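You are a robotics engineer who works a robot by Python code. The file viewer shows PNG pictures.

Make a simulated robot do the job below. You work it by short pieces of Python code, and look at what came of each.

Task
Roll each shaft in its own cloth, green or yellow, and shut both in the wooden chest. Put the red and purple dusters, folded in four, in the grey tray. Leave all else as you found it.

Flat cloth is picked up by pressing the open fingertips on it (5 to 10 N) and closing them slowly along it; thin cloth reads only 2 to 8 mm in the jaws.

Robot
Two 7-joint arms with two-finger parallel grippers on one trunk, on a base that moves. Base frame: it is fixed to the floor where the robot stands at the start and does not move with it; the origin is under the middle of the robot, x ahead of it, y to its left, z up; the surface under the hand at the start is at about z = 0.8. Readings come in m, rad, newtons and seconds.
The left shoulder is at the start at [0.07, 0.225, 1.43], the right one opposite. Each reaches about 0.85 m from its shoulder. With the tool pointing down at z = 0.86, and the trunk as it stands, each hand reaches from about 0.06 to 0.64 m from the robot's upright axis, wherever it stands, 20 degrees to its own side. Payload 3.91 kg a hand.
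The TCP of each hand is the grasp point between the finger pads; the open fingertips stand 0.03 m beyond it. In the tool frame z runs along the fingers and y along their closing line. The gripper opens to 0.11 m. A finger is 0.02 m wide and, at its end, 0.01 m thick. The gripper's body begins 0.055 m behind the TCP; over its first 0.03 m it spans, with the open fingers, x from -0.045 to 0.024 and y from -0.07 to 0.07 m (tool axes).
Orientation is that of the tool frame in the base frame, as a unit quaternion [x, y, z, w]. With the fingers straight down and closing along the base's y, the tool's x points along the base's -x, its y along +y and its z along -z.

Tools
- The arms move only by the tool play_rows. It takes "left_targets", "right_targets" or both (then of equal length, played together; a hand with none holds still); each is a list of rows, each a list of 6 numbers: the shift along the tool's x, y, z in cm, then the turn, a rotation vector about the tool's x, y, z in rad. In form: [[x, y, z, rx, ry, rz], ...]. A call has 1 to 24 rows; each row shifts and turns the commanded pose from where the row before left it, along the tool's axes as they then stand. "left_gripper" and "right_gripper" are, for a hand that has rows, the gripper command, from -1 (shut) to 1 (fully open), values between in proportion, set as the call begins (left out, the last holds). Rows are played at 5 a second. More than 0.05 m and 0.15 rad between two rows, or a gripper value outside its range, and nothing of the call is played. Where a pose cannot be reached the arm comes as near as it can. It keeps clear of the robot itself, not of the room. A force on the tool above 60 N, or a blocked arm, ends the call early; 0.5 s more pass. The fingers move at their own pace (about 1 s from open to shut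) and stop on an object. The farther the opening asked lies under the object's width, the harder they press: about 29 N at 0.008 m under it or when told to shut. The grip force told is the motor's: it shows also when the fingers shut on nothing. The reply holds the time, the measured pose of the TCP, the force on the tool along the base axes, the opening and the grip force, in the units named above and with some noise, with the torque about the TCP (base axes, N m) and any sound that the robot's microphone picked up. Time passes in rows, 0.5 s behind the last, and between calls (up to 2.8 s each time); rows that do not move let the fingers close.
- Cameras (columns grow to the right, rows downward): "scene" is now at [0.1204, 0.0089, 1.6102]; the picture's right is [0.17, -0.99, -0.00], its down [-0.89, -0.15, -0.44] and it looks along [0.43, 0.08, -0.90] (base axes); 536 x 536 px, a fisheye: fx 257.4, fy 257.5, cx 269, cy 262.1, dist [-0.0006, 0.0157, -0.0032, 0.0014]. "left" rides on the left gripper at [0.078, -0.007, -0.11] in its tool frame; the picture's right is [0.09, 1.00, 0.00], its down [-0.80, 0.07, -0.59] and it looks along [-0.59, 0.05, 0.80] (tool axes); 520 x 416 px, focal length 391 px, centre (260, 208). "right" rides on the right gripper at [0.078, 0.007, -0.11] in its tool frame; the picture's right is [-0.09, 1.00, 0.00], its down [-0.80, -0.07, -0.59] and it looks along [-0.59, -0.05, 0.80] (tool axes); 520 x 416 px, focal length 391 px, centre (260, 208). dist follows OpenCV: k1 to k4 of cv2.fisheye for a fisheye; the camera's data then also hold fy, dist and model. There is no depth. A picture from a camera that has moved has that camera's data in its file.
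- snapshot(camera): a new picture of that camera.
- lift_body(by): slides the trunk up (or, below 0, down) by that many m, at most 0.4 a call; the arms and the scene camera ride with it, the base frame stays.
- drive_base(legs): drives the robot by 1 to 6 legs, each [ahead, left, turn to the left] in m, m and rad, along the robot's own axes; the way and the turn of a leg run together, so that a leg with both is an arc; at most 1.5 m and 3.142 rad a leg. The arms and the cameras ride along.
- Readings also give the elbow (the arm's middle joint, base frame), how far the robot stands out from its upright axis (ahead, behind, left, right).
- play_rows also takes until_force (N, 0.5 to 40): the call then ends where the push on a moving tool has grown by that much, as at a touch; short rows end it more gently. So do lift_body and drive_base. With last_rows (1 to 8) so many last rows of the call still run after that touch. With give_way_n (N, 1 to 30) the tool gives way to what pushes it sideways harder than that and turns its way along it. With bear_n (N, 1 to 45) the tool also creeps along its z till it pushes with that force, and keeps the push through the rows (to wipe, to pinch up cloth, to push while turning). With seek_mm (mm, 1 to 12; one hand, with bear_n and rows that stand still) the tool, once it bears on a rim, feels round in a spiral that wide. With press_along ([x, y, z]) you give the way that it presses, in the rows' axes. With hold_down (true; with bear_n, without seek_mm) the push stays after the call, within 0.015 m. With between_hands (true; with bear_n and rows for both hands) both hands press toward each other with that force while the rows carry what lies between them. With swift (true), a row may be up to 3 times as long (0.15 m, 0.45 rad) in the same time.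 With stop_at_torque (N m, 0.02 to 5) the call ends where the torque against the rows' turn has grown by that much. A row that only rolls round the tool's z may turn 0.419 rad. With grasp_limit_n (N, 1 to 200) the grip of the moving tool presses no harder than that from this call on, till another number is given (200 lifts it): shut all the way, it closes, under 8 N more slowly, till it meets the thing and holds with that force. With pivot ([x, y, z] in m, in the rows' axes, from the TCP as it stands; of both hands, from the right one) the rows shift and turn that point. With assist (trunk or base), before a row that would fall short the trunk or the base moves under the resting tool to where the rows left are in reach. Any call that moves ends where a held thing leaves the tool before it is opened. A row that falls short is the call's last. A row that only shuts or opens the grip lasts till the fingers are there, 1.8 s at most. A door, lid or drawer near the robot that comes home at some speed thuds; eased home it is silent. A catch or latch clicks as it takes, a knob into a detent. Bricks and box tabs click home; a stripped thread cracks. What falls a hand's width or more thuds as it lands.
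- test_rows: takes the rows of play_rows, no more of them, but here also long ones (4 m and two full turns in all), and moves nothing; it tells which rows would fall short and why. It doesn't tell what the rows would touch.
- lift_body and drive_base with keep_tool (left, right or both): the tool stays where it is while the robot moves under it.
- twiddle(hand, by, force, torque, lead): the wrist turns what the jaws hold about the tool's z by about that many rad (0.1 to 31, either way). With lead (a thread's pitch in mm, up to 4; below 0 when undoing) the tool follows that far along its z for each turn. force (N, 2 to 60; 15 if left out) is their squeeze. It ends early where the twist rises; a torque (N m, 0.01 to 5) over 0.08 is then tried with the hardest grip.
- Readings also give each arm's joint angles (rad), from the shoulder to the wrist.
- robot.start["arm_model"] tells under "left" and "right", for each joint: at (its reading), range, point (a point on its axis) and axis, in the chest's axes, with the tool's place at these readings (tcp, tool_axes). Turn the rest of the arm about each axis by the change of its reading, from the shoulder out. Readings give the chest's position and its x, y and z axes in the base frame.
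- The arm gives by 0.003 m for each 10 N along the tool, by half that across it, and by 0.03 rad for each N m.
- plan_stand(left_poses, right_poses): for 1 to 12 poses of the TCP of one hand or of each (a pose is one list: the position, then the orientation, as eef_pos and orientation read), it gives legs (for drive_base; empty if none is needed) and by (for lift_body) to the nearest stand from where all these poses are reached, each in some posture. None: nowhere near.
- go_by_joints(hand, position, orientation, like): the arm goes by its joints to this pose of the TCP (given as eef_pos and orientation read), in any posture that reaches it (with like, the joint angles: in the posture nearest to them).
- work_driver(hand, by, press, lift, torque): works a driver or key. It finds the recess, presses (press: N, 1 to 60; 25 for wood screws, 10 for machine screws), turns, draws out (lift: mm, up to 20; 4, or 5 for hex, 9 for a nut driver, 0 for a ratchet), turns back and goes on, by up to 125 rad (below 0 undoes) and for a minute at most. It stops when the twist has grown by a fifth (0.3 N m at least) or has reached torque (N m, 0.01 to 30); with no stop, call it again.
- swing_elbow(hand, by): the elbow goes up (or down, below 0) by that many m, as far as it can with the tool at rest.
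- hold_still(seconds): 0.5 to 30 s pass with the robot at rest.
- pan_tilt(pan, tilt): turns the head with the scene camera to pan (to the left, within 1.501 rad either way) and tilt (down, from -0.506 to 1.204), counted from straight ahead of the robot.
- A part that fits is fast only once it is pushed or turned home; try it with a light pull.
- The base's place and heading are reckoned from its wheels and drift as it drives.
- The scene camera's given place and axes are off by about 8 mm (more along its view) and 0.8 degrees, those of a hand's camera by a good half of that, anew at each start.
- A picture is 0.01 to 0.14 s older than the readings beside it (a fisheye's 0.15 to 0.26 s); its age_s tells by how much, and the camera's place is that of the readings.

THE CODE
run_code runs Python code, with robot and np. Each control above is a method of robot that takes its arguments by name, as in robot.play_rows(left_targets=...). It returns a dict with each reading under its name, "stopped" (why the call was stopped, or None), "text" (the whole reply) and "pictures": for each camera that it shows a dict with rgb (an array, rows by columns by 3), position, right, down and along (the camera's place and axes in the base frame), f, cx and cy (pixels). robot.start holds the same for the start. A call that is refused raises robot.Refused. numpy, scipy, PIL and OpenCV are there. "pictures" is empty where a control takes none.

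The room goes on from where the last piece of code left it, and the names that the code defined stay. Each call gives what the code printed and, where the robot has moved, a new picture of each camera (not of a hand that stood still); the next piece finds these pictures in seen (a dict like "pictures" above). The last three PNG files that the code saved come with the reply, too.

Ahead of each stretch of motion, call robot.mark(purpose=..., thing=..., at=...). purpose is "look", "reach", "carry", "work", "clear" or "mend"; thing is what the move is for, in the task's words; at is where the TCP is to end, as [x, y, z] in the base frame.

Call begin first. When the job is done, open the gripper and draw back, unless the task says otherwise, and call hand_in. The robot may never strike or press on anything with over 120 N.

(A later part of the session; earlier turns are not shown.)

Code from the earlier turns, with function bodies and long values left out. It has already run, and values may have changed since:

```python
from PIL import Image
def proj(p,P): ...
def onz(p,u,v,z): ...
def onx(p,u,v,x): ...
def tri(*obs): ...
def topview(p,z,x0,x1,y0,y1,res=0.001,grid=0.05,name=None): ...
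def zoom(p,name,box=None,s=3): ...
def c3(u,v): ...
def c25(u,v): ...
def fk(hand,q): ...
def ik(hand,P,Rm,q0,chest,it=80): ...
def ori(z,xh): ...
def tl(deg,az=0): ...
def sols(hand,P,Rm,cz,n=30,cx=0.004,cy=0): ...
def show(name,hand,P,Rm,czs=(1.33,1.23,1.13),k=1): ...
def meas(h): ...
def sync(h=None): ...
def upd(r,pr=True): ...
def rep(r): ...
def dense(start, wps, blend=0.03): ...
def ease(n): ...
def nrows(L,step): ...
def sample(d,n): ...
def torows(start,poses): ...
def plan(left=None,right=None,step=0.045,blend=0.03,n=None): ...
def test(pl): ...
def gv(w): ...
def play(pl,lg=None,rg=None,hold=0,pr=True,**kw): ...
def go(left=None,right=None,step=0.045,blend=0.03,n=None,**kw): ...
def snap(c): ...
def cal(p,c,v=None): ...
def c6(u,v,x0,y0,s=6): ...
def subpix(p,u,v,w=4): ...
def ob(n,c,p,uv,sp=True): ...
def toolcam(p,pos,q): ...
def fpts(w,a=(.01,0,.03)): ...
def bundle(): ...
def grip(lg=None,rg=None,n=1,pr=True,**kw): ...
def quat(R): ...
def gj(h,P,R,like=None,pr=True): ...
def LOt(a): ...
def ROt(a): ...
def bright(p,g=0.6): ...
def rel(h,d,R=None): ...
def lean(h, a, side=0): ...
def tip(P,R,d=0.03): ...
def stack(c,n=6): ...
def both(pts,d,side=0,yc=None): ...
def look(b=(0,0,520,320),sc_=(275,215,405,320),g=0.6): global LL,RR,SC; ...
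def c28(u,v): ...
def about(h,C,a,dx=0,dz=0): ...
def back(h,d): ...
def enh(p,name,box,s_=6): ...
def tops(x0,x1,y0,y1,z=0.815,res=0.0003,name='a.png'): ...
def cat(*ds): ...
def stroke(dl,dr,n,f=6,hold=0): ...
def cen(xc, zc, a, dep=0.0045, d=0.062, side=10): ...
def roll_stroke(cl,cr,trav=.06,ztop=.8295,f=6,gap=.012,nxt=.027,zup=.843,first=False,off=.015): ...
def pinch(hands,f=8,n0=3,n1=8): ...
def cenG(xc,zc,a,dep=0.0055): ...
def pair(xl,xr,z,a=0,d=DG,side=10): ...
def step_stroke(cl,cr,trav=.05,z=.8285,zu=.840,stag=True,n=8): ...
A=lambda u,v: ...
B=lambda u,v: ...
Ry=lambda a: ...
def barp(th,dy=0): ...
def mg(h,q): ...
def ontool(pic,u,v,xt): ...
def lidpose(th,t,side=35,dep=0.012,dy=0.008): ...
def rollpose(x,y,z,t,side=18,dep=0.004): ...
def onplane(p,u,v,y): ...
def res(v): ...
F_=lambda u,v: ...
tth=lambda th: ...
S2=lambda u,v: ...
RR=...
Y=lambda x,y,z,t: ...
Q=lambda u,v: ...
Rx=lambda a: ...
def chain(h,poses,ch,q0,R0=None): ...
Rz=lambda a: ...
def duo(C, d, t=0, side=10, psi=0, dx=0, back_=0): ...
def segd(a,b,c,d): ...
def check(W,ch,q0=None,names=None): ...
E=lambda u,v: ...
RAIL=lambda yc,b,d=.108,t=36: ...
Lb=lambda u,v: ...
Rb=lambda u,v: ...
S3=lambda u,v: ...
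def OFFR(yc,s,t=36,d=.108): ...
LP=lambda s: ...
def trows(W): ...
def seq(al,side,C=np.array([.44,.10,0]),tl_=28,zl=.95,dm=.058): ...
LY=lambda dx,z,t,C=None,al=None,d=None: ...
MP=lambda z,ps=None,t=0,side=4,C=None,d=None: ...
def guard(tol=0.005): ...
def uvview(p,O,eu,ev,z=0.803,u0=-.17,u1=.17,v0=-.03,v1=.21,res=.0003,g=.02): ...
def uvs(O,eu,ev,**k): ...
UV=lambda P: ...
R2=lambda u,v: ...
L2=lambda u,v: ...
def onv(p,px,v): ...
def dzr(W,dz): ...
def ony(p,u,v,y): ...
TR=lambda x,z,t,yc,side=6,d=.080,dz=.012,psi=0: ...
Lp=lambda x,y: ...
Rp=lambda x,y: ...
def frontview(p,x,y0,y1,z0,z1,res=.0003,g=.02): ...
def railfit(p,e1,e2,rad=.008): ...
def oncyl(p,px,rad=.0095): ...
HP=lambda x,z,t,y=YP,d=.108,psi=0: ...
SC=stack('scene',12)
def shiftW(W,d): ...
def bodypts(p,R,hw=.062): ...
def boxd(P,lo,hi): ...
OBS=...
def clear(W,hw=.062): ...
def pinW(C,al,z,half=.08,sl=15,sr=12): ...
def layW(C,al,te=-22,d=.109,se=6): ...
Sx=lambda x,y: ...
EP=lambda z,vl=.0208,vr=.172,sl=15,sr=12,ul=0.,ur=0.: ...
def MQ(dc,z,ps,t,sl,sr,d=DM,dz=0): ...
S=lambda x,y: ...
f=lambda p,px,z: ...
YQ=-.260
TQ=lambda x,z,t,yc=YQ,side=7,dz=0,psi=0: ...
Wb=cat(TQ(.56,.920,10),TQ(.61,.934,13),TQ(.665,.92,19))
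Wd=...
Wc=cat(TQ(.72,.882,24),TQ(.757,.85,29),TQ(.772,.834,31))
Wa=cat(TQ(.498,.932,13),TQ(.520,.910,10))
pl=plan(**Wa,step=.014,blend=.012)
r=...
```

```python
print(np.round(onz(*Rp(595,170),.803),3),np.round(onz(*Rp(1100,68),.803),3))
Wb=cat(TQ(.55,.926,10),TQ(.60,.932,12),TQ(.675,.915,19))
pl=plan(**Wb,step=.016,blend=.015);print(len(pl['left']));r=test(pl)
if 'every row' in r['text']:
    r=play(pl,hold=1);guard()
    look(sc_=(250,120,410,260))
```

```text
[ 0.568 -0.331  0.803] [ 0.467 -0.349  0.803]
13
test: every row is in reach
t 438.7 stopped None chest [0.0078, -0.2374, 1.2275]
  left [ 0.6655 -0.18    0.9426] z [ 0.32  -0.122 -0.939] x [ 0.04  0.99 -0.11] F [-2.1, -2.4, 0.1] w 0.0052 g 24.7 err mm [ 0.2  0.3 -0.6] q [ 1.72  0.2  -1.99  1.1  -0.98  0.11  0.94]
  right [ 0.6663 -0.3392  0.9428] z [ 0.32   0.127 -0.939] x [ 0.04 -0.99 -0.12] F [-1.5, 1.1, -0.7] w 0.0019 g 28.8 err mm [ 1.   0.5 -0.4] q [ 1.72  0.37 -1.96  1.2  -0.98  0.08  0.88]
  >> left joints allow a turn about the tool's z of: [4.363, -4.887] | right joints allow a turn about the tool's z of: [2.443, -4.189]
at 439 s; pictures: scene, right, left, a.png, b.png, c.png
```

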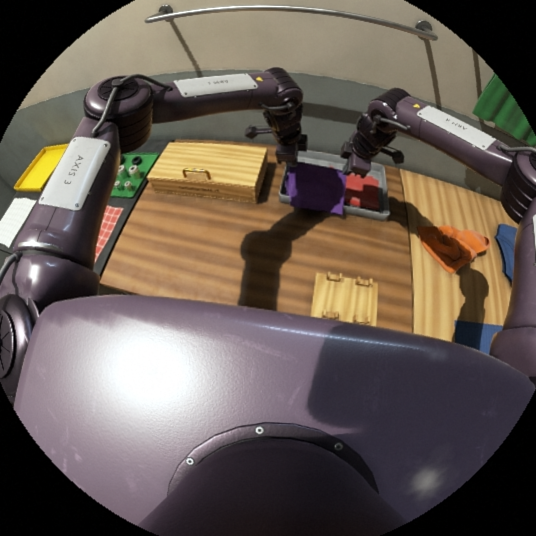

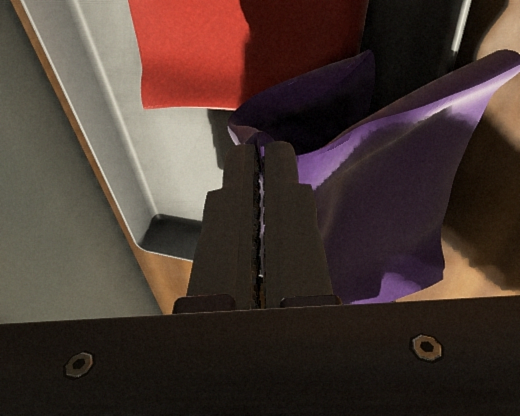

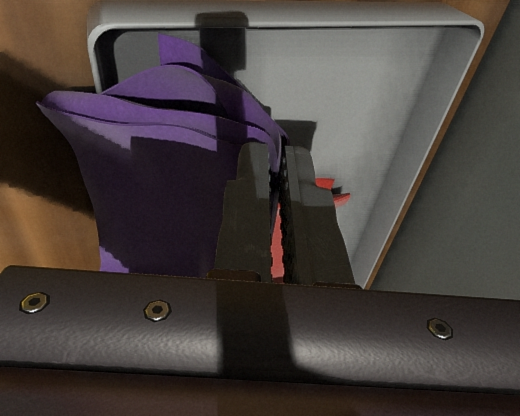

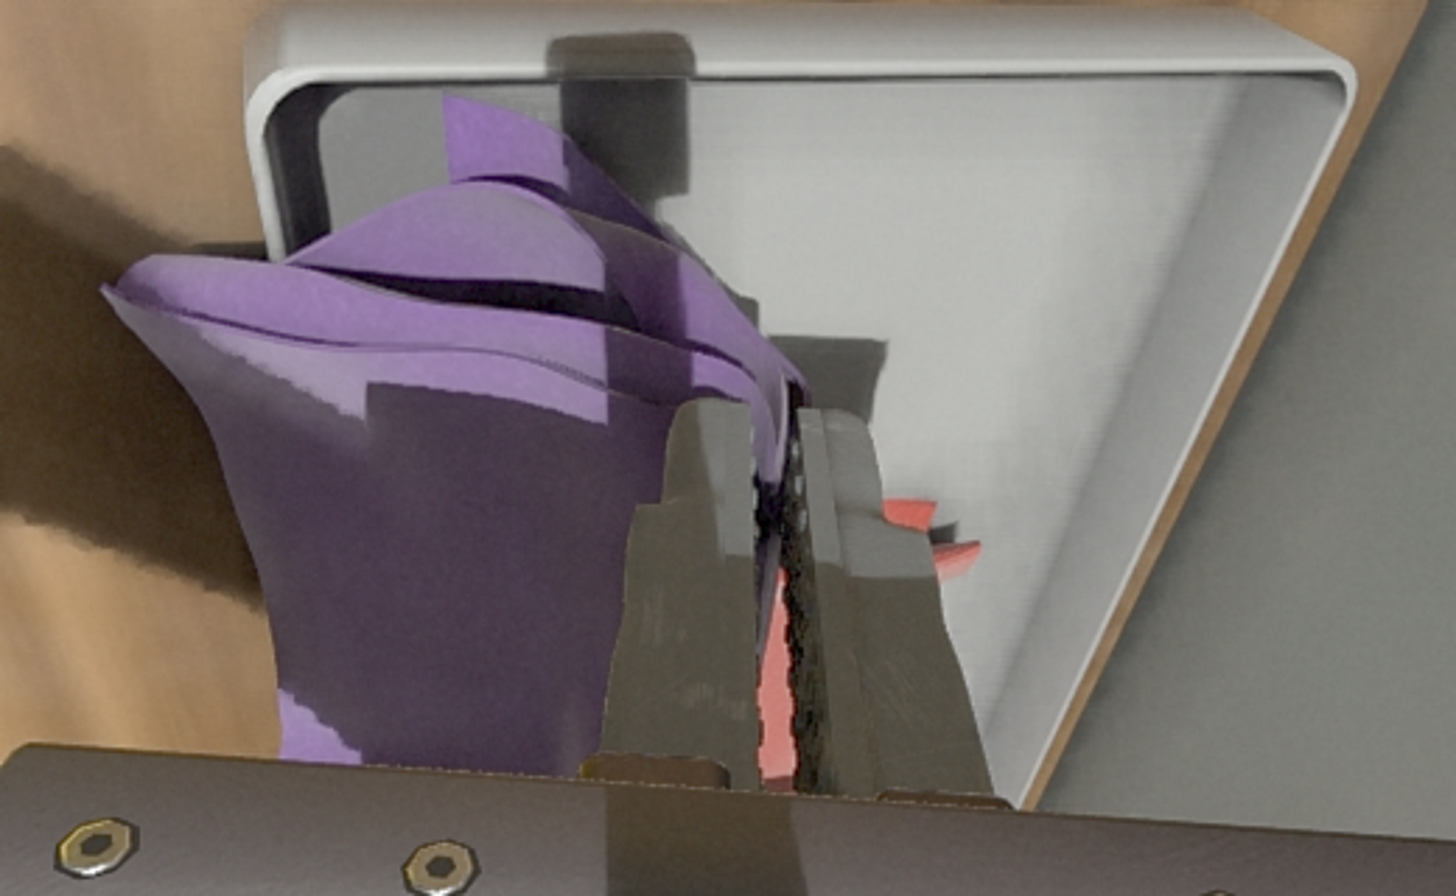

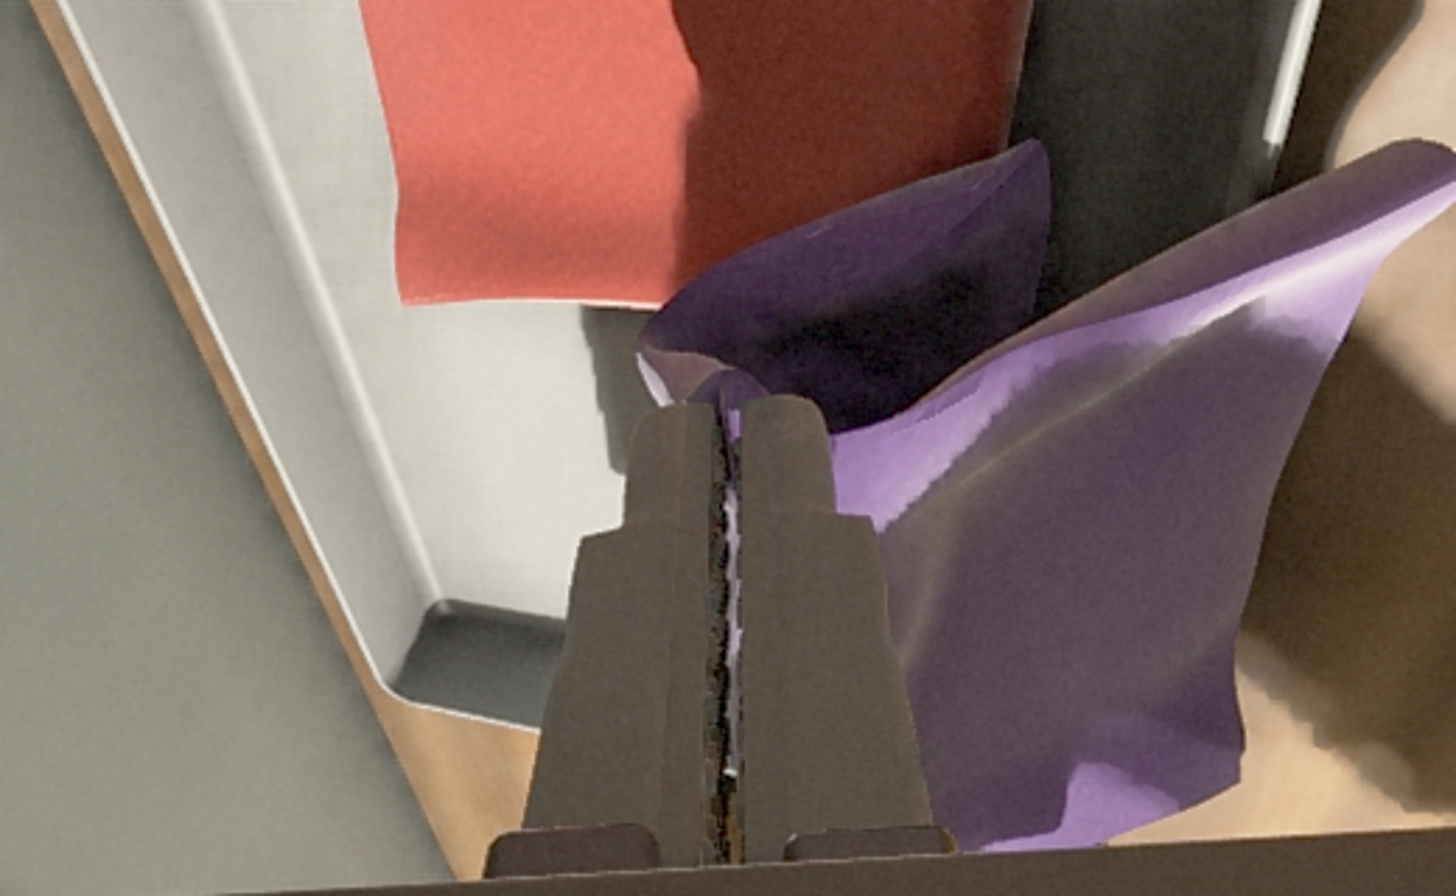

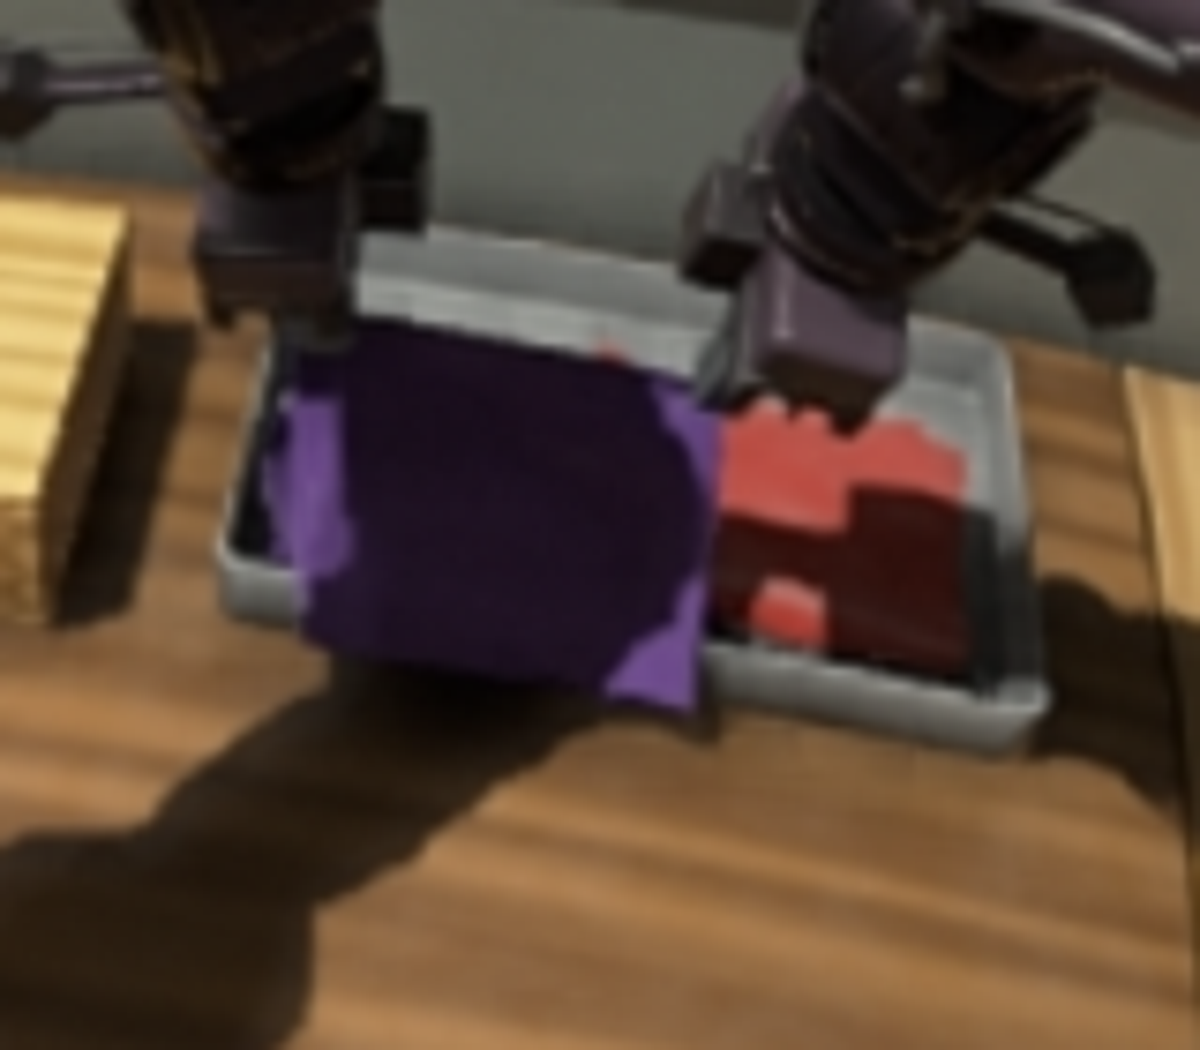

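```python
Wc=cat(TQ(.718,.893,24,-.261),TQ(.757,.86,29,-.262),TQ(.780,.835,32,-.262))
pl=plan(**Wc,step=.014,blend=.015);print(len(pl['left']));r=test(pl)
if 'every row' in r['text']:
    r=play(pl,hold=1);guard()
    look(sc_=(250,120,410,260))
```

```text
13
test: every row is in reach
t 442.6 stopped None chest [0.0081, -0.2375, 1.2275]
  left [ 0.7686 -0.1826  0.859 ] z [ 0.522 -0.121 -0.844] x [ 0.07  0.99 -0.1 ] F [1.9, -1.2, -1.6] w 0.0051 g 24.7 err mm [ 4.4 -0.3 -1.3] q [ 1.39 -0.18 -2.27  0.28 -0.61  0.28  0.82]
  right [ 0.7665 -0.341   0.8602] z [ 0.523  0.125 -0.843] x [ 0.07 -0.99 -0.11] F [-1.2, 0.8, -2.0] w 0.0019 g 29.5 err mm [ 2.3  0.7 -0.1] q [ 1.45  0.12 -2.05  0.61 -0.64  0.08  0.67]
  >> left joints allow a turn about the tool's z of: [4.014, -2.269] | right joints allow a turn about the tool's z of: [4.887, -4.014]
at 443 s; pictures: scene, right, left, a.png, b.png, c.png
```

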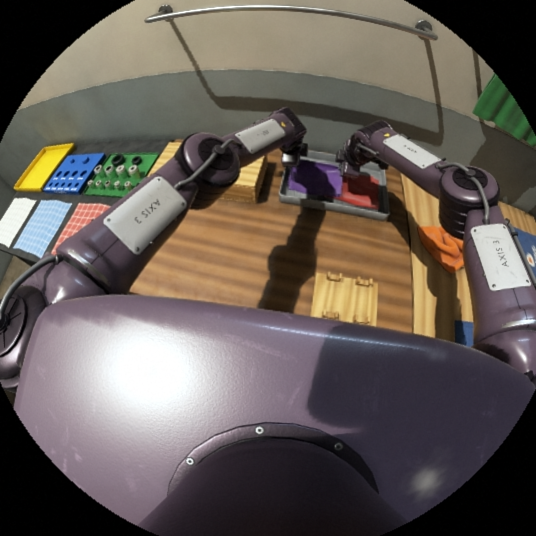

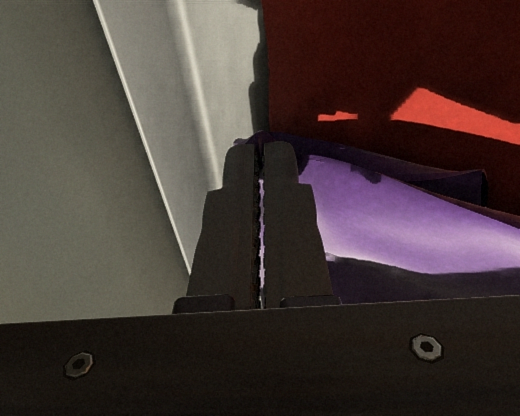

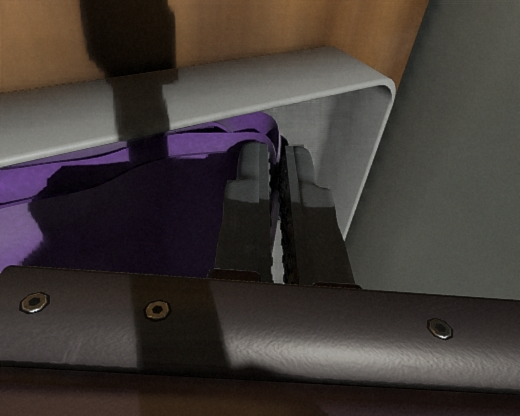

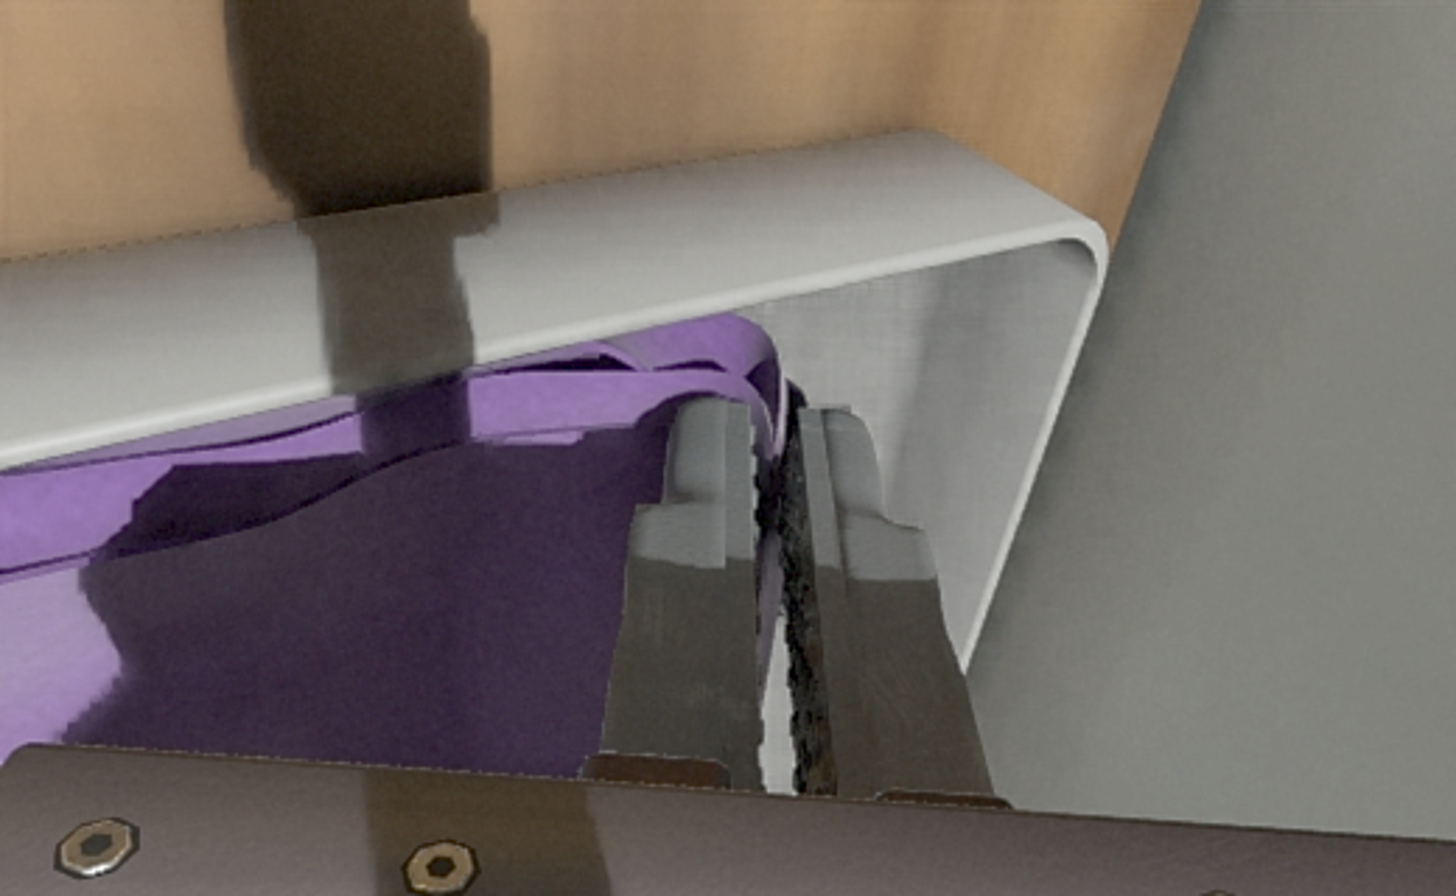

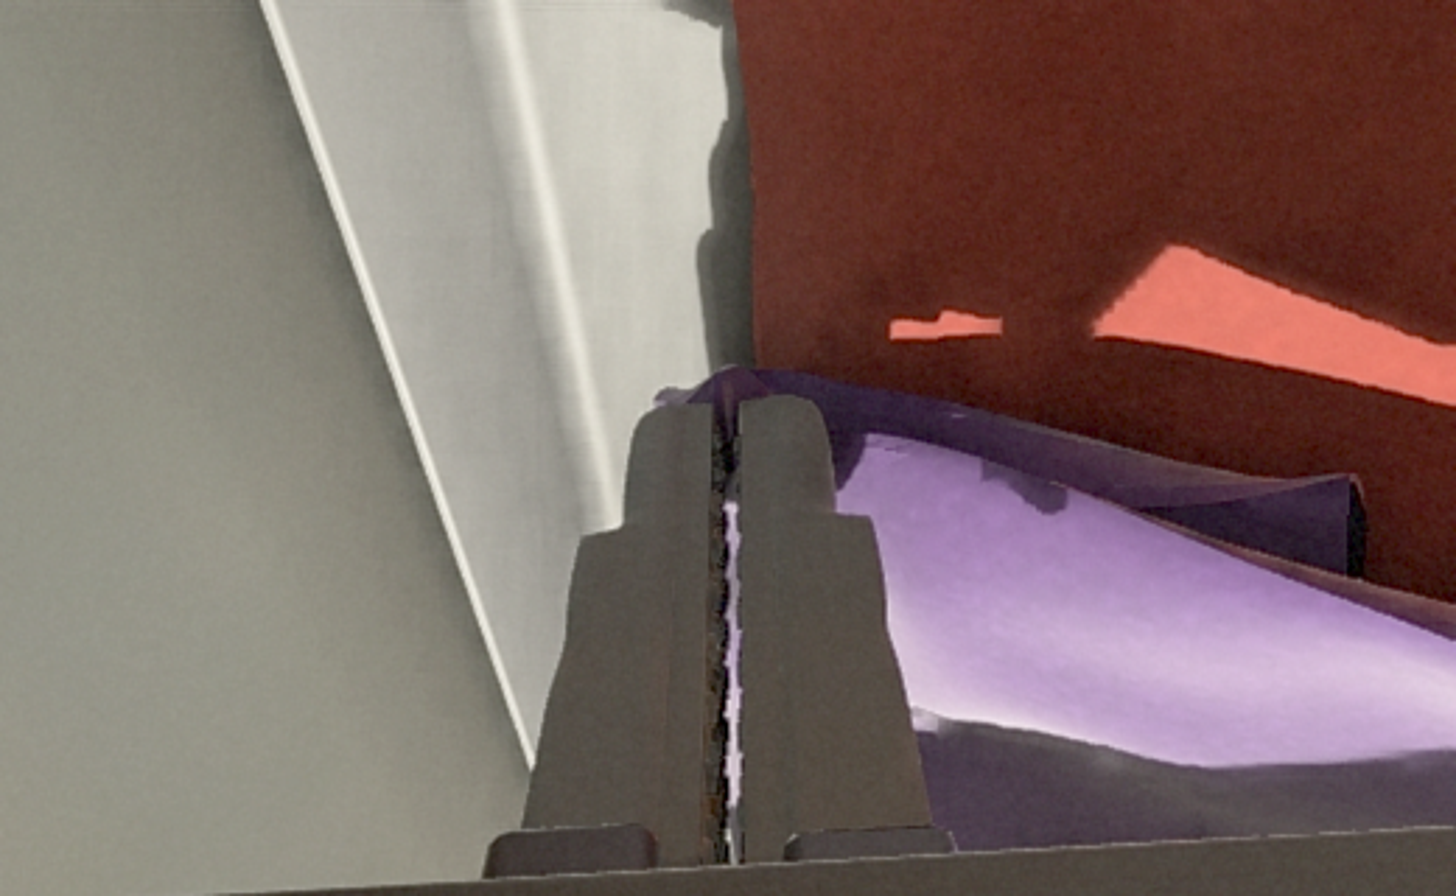

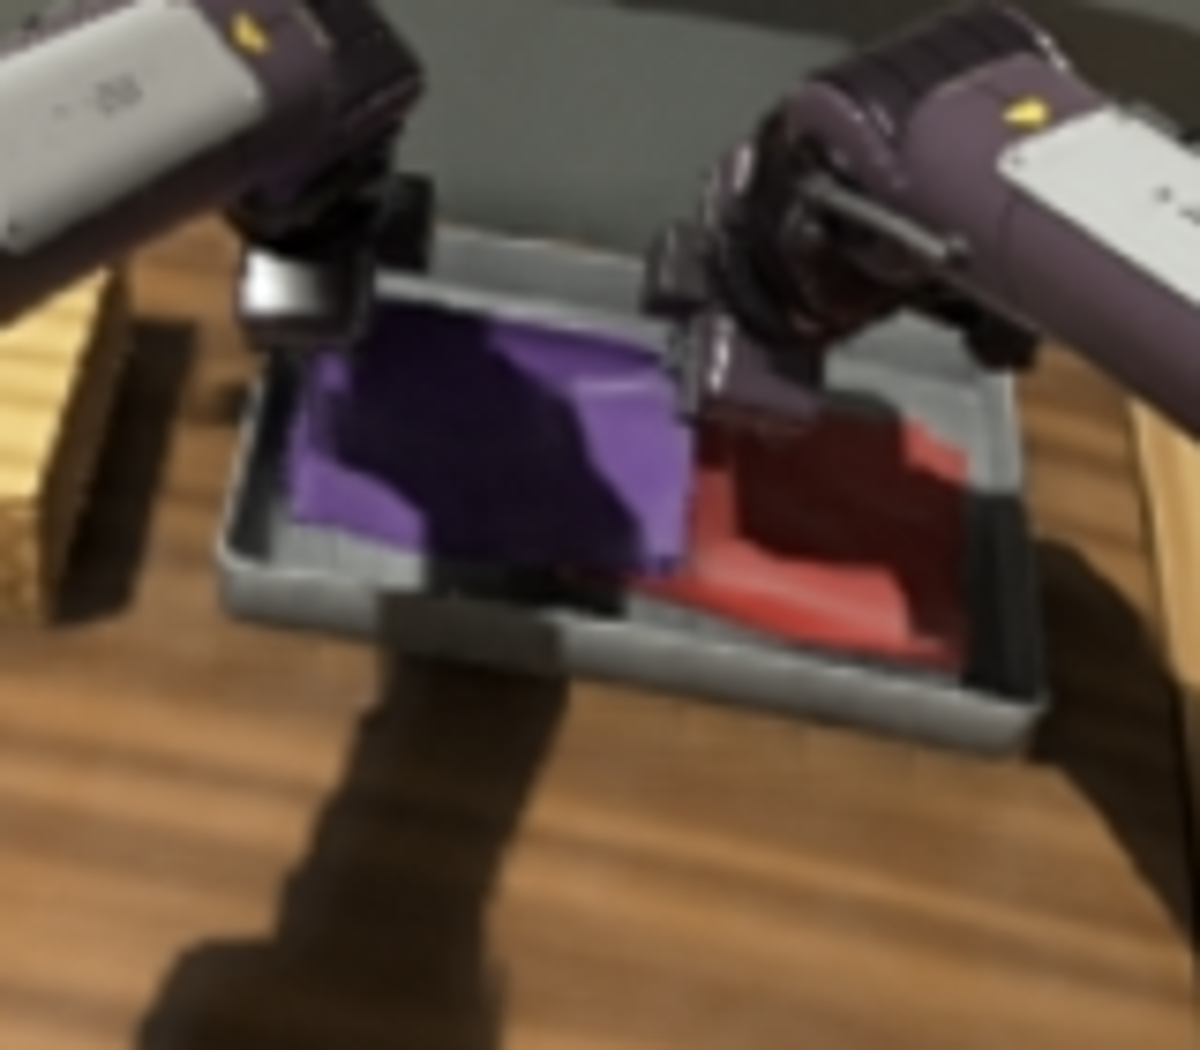

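```python
W=cat(TQ(.779,.862,32,-.262),TQ(.765,.90,32,-.262),TR(.70,.96,30,-.265,8,.10,0))
pl=plan(**W,step=.022,blend=.015);print(len(pl['left']));r=test(pl)
if 'every row' in r['text']:
    robot.mark(purpose='clear',thing='purple duster',at=[float(x) for x in W['right'][-1][0]])
    r=grip(lg=.027,rg=.027,n=3,pr=False,grasp_limit_n=200);guard(.007)
    pl=plan(**W,step=.022,blend=.015)
    r=play(pl,hold=1);guard(.007)
    look(sc_=(250,120,410,260))
```

```text
11
test: every row is in reach
t 448.0 stopped None chest [0.0075, -0.2374, 1.2276]
  left [ 0.6853 -0.1602  0.9861] z [ 0.496 -0.138 -0.857] x [ 0.07  0.99 -0.12] F [1.7, 0.5, -0.4] w 0.0271 g 0.1 err mm [0.2 0.6 0.4] q [ 1.81  0.32 -2.02  1.27 -0.86 -0.03  0.96]
  right [ 0.6853 -0.3691  0.9865] z [ 0.498  0.138 -0.856] x [ 0.07 -0.99 -0.12] F [-0.7, -1.0, 0.8] w 0.0269 g 0.1 err mm [0.2 0.1 0.8] q [ 1.78  0.53 -1.94  1.36 -0.89 -0.08  0.84]
  >> left joints allow a turn about the tool's z of: [4.363, -4.887] | right joints allow a turn about the tool's z of: [5.411, -4.189]
at 448 s; pictures: scene, right, left, a.png, b.png, c.png
```

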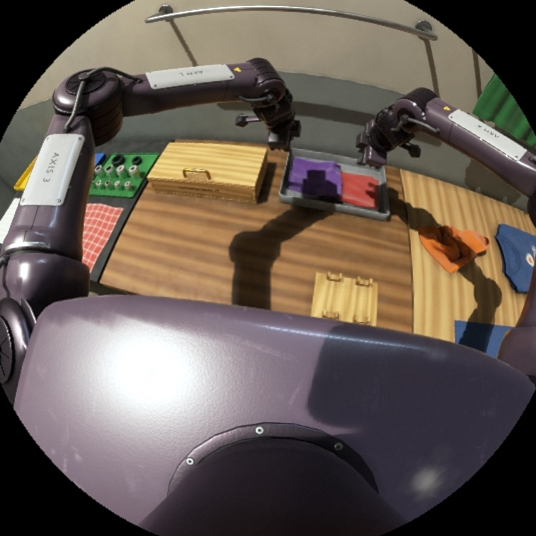

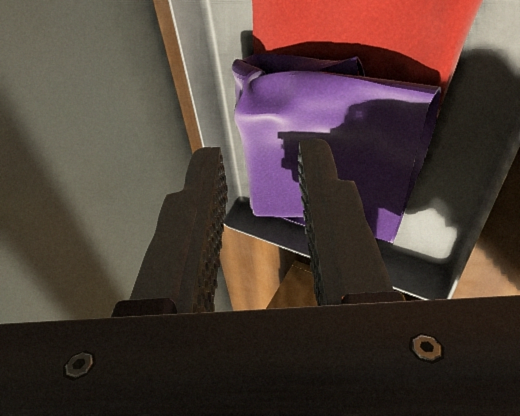

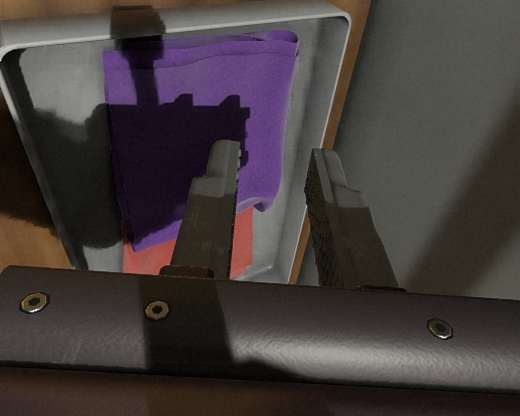

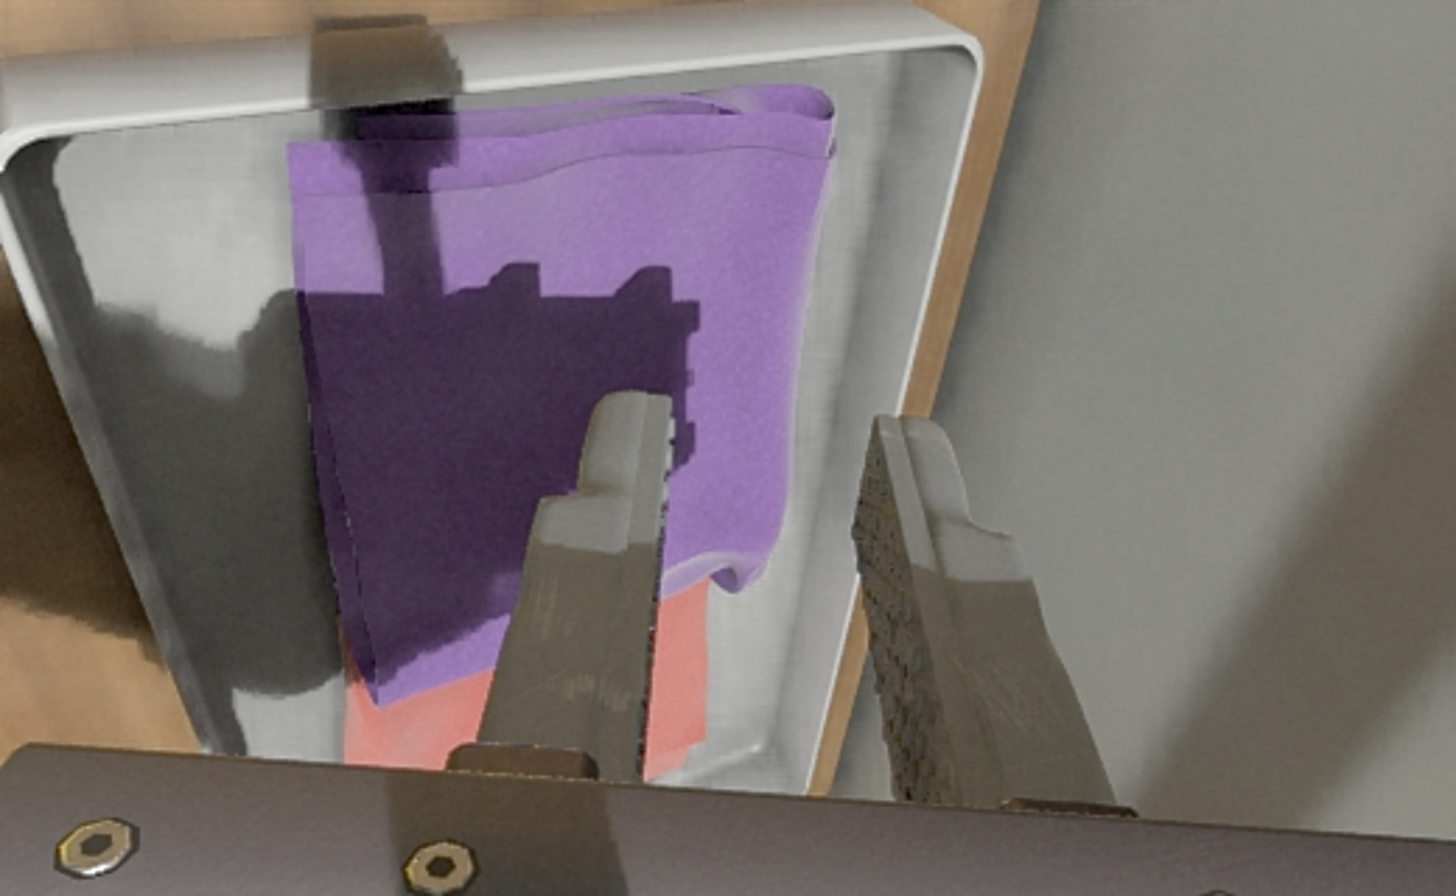

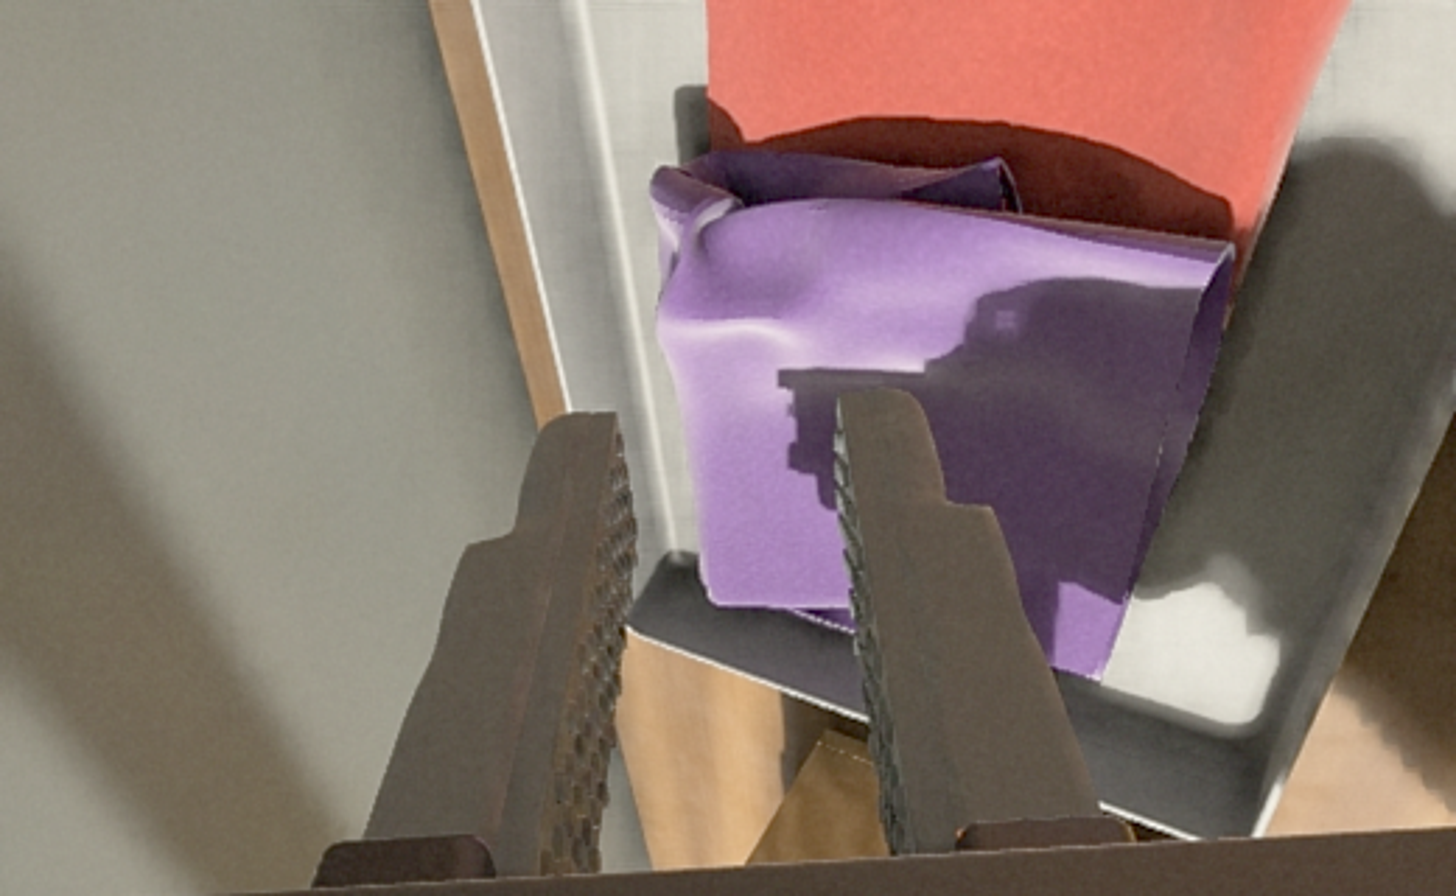

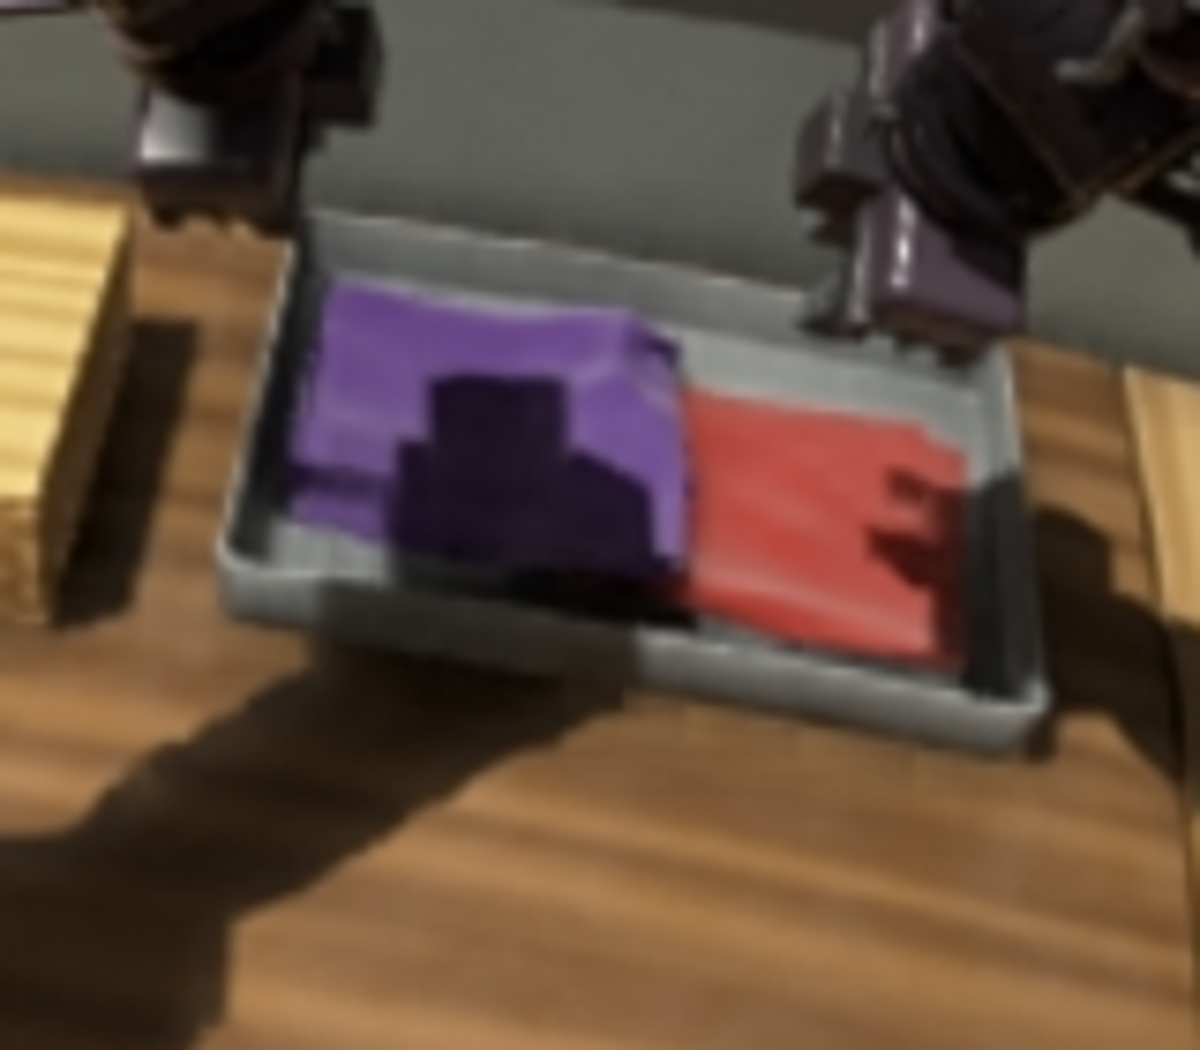

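```python
S=lambda x,y:(SC,250+x/7.5,120+y/7.5)
print('top near-right corner',tri(Rp(1228,248),Lp(380,706)),tri(Rp(1228,248),S(682,568)))
print('far-right kink',tri(Rp(660,172),Lp(738,592)),tri(Rp(660,172),S(680,350)))
print('bump',tri(Rp(668,322),S(620,312)))
print('near-left',tri(Rp(1102,680),Lp(289,145)),'far-left',tri(Rp(712,603),Lp(832,120)))
for z in(.812,.818,.825):print('lower corner',np.round(onz(*Rp(1000,160),z),3))
print('ridge', [np.round(ony(RR,820/2.8,202/2.8,y),3) for y in(-.33,-.335,-.34,-.345)])
a=topview(bright(RR,.6),.815,.60,.86,-.52,-.14,res=.0004,grid=.02);b=topview(bright(SC,.7),.812,.60,.86,-.52,-.14,res=.0004,grid=.02)
Image.fromarray(np.vstack([a,b])).save('a.png')
RR=stack('right',6);zoom(bright(RR,.45),'b.png',(215,35,455,135),6)
LL=stack('left',6);zoom(bright(LL,.5),'c.png',(90,15,320,270),4.5)
```

```text
top near-right corner (array([ 0.6586, -0.3408,  0.8316]), [0.0011, 0.0011]) (array([ 0.658 , -0.3376,  0.8247]), [0.0003, 0.0003])
far-right kink (array([ 0.7899, -0.3404,  0.8353]), [0.0027, 0.0027]) (array([ 0.8002, -0.3342,  0.8205]), [0.0032, 0.0032])
bump (array([ 0.7893, -0.303 ,  0.8439]), [0.0016, 0.0016])
near-left (array([ 0.6667, -0.1752,  0.8073]), [0.0014, 0.0014]) far-left (array([ 0.7998, -0.1756,  0.8297]), [0.0002, 0.0002])
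lower corner [ 0.713 -0.344  0.812]
lower corner [ 0.711 -0.346  0.818]
lower corner [ 0.709 -0.35   0.825]
ridge [array([ 0.756, -0.33 ,  0.819]), array([ 0.752, -0.335,  0.829]), array([ 0.747, -0.34 ,  0.838]), array([ 0.742, -0.345,  0.848])]
at 448 s; pictures: a.png, b.png, c.png
```

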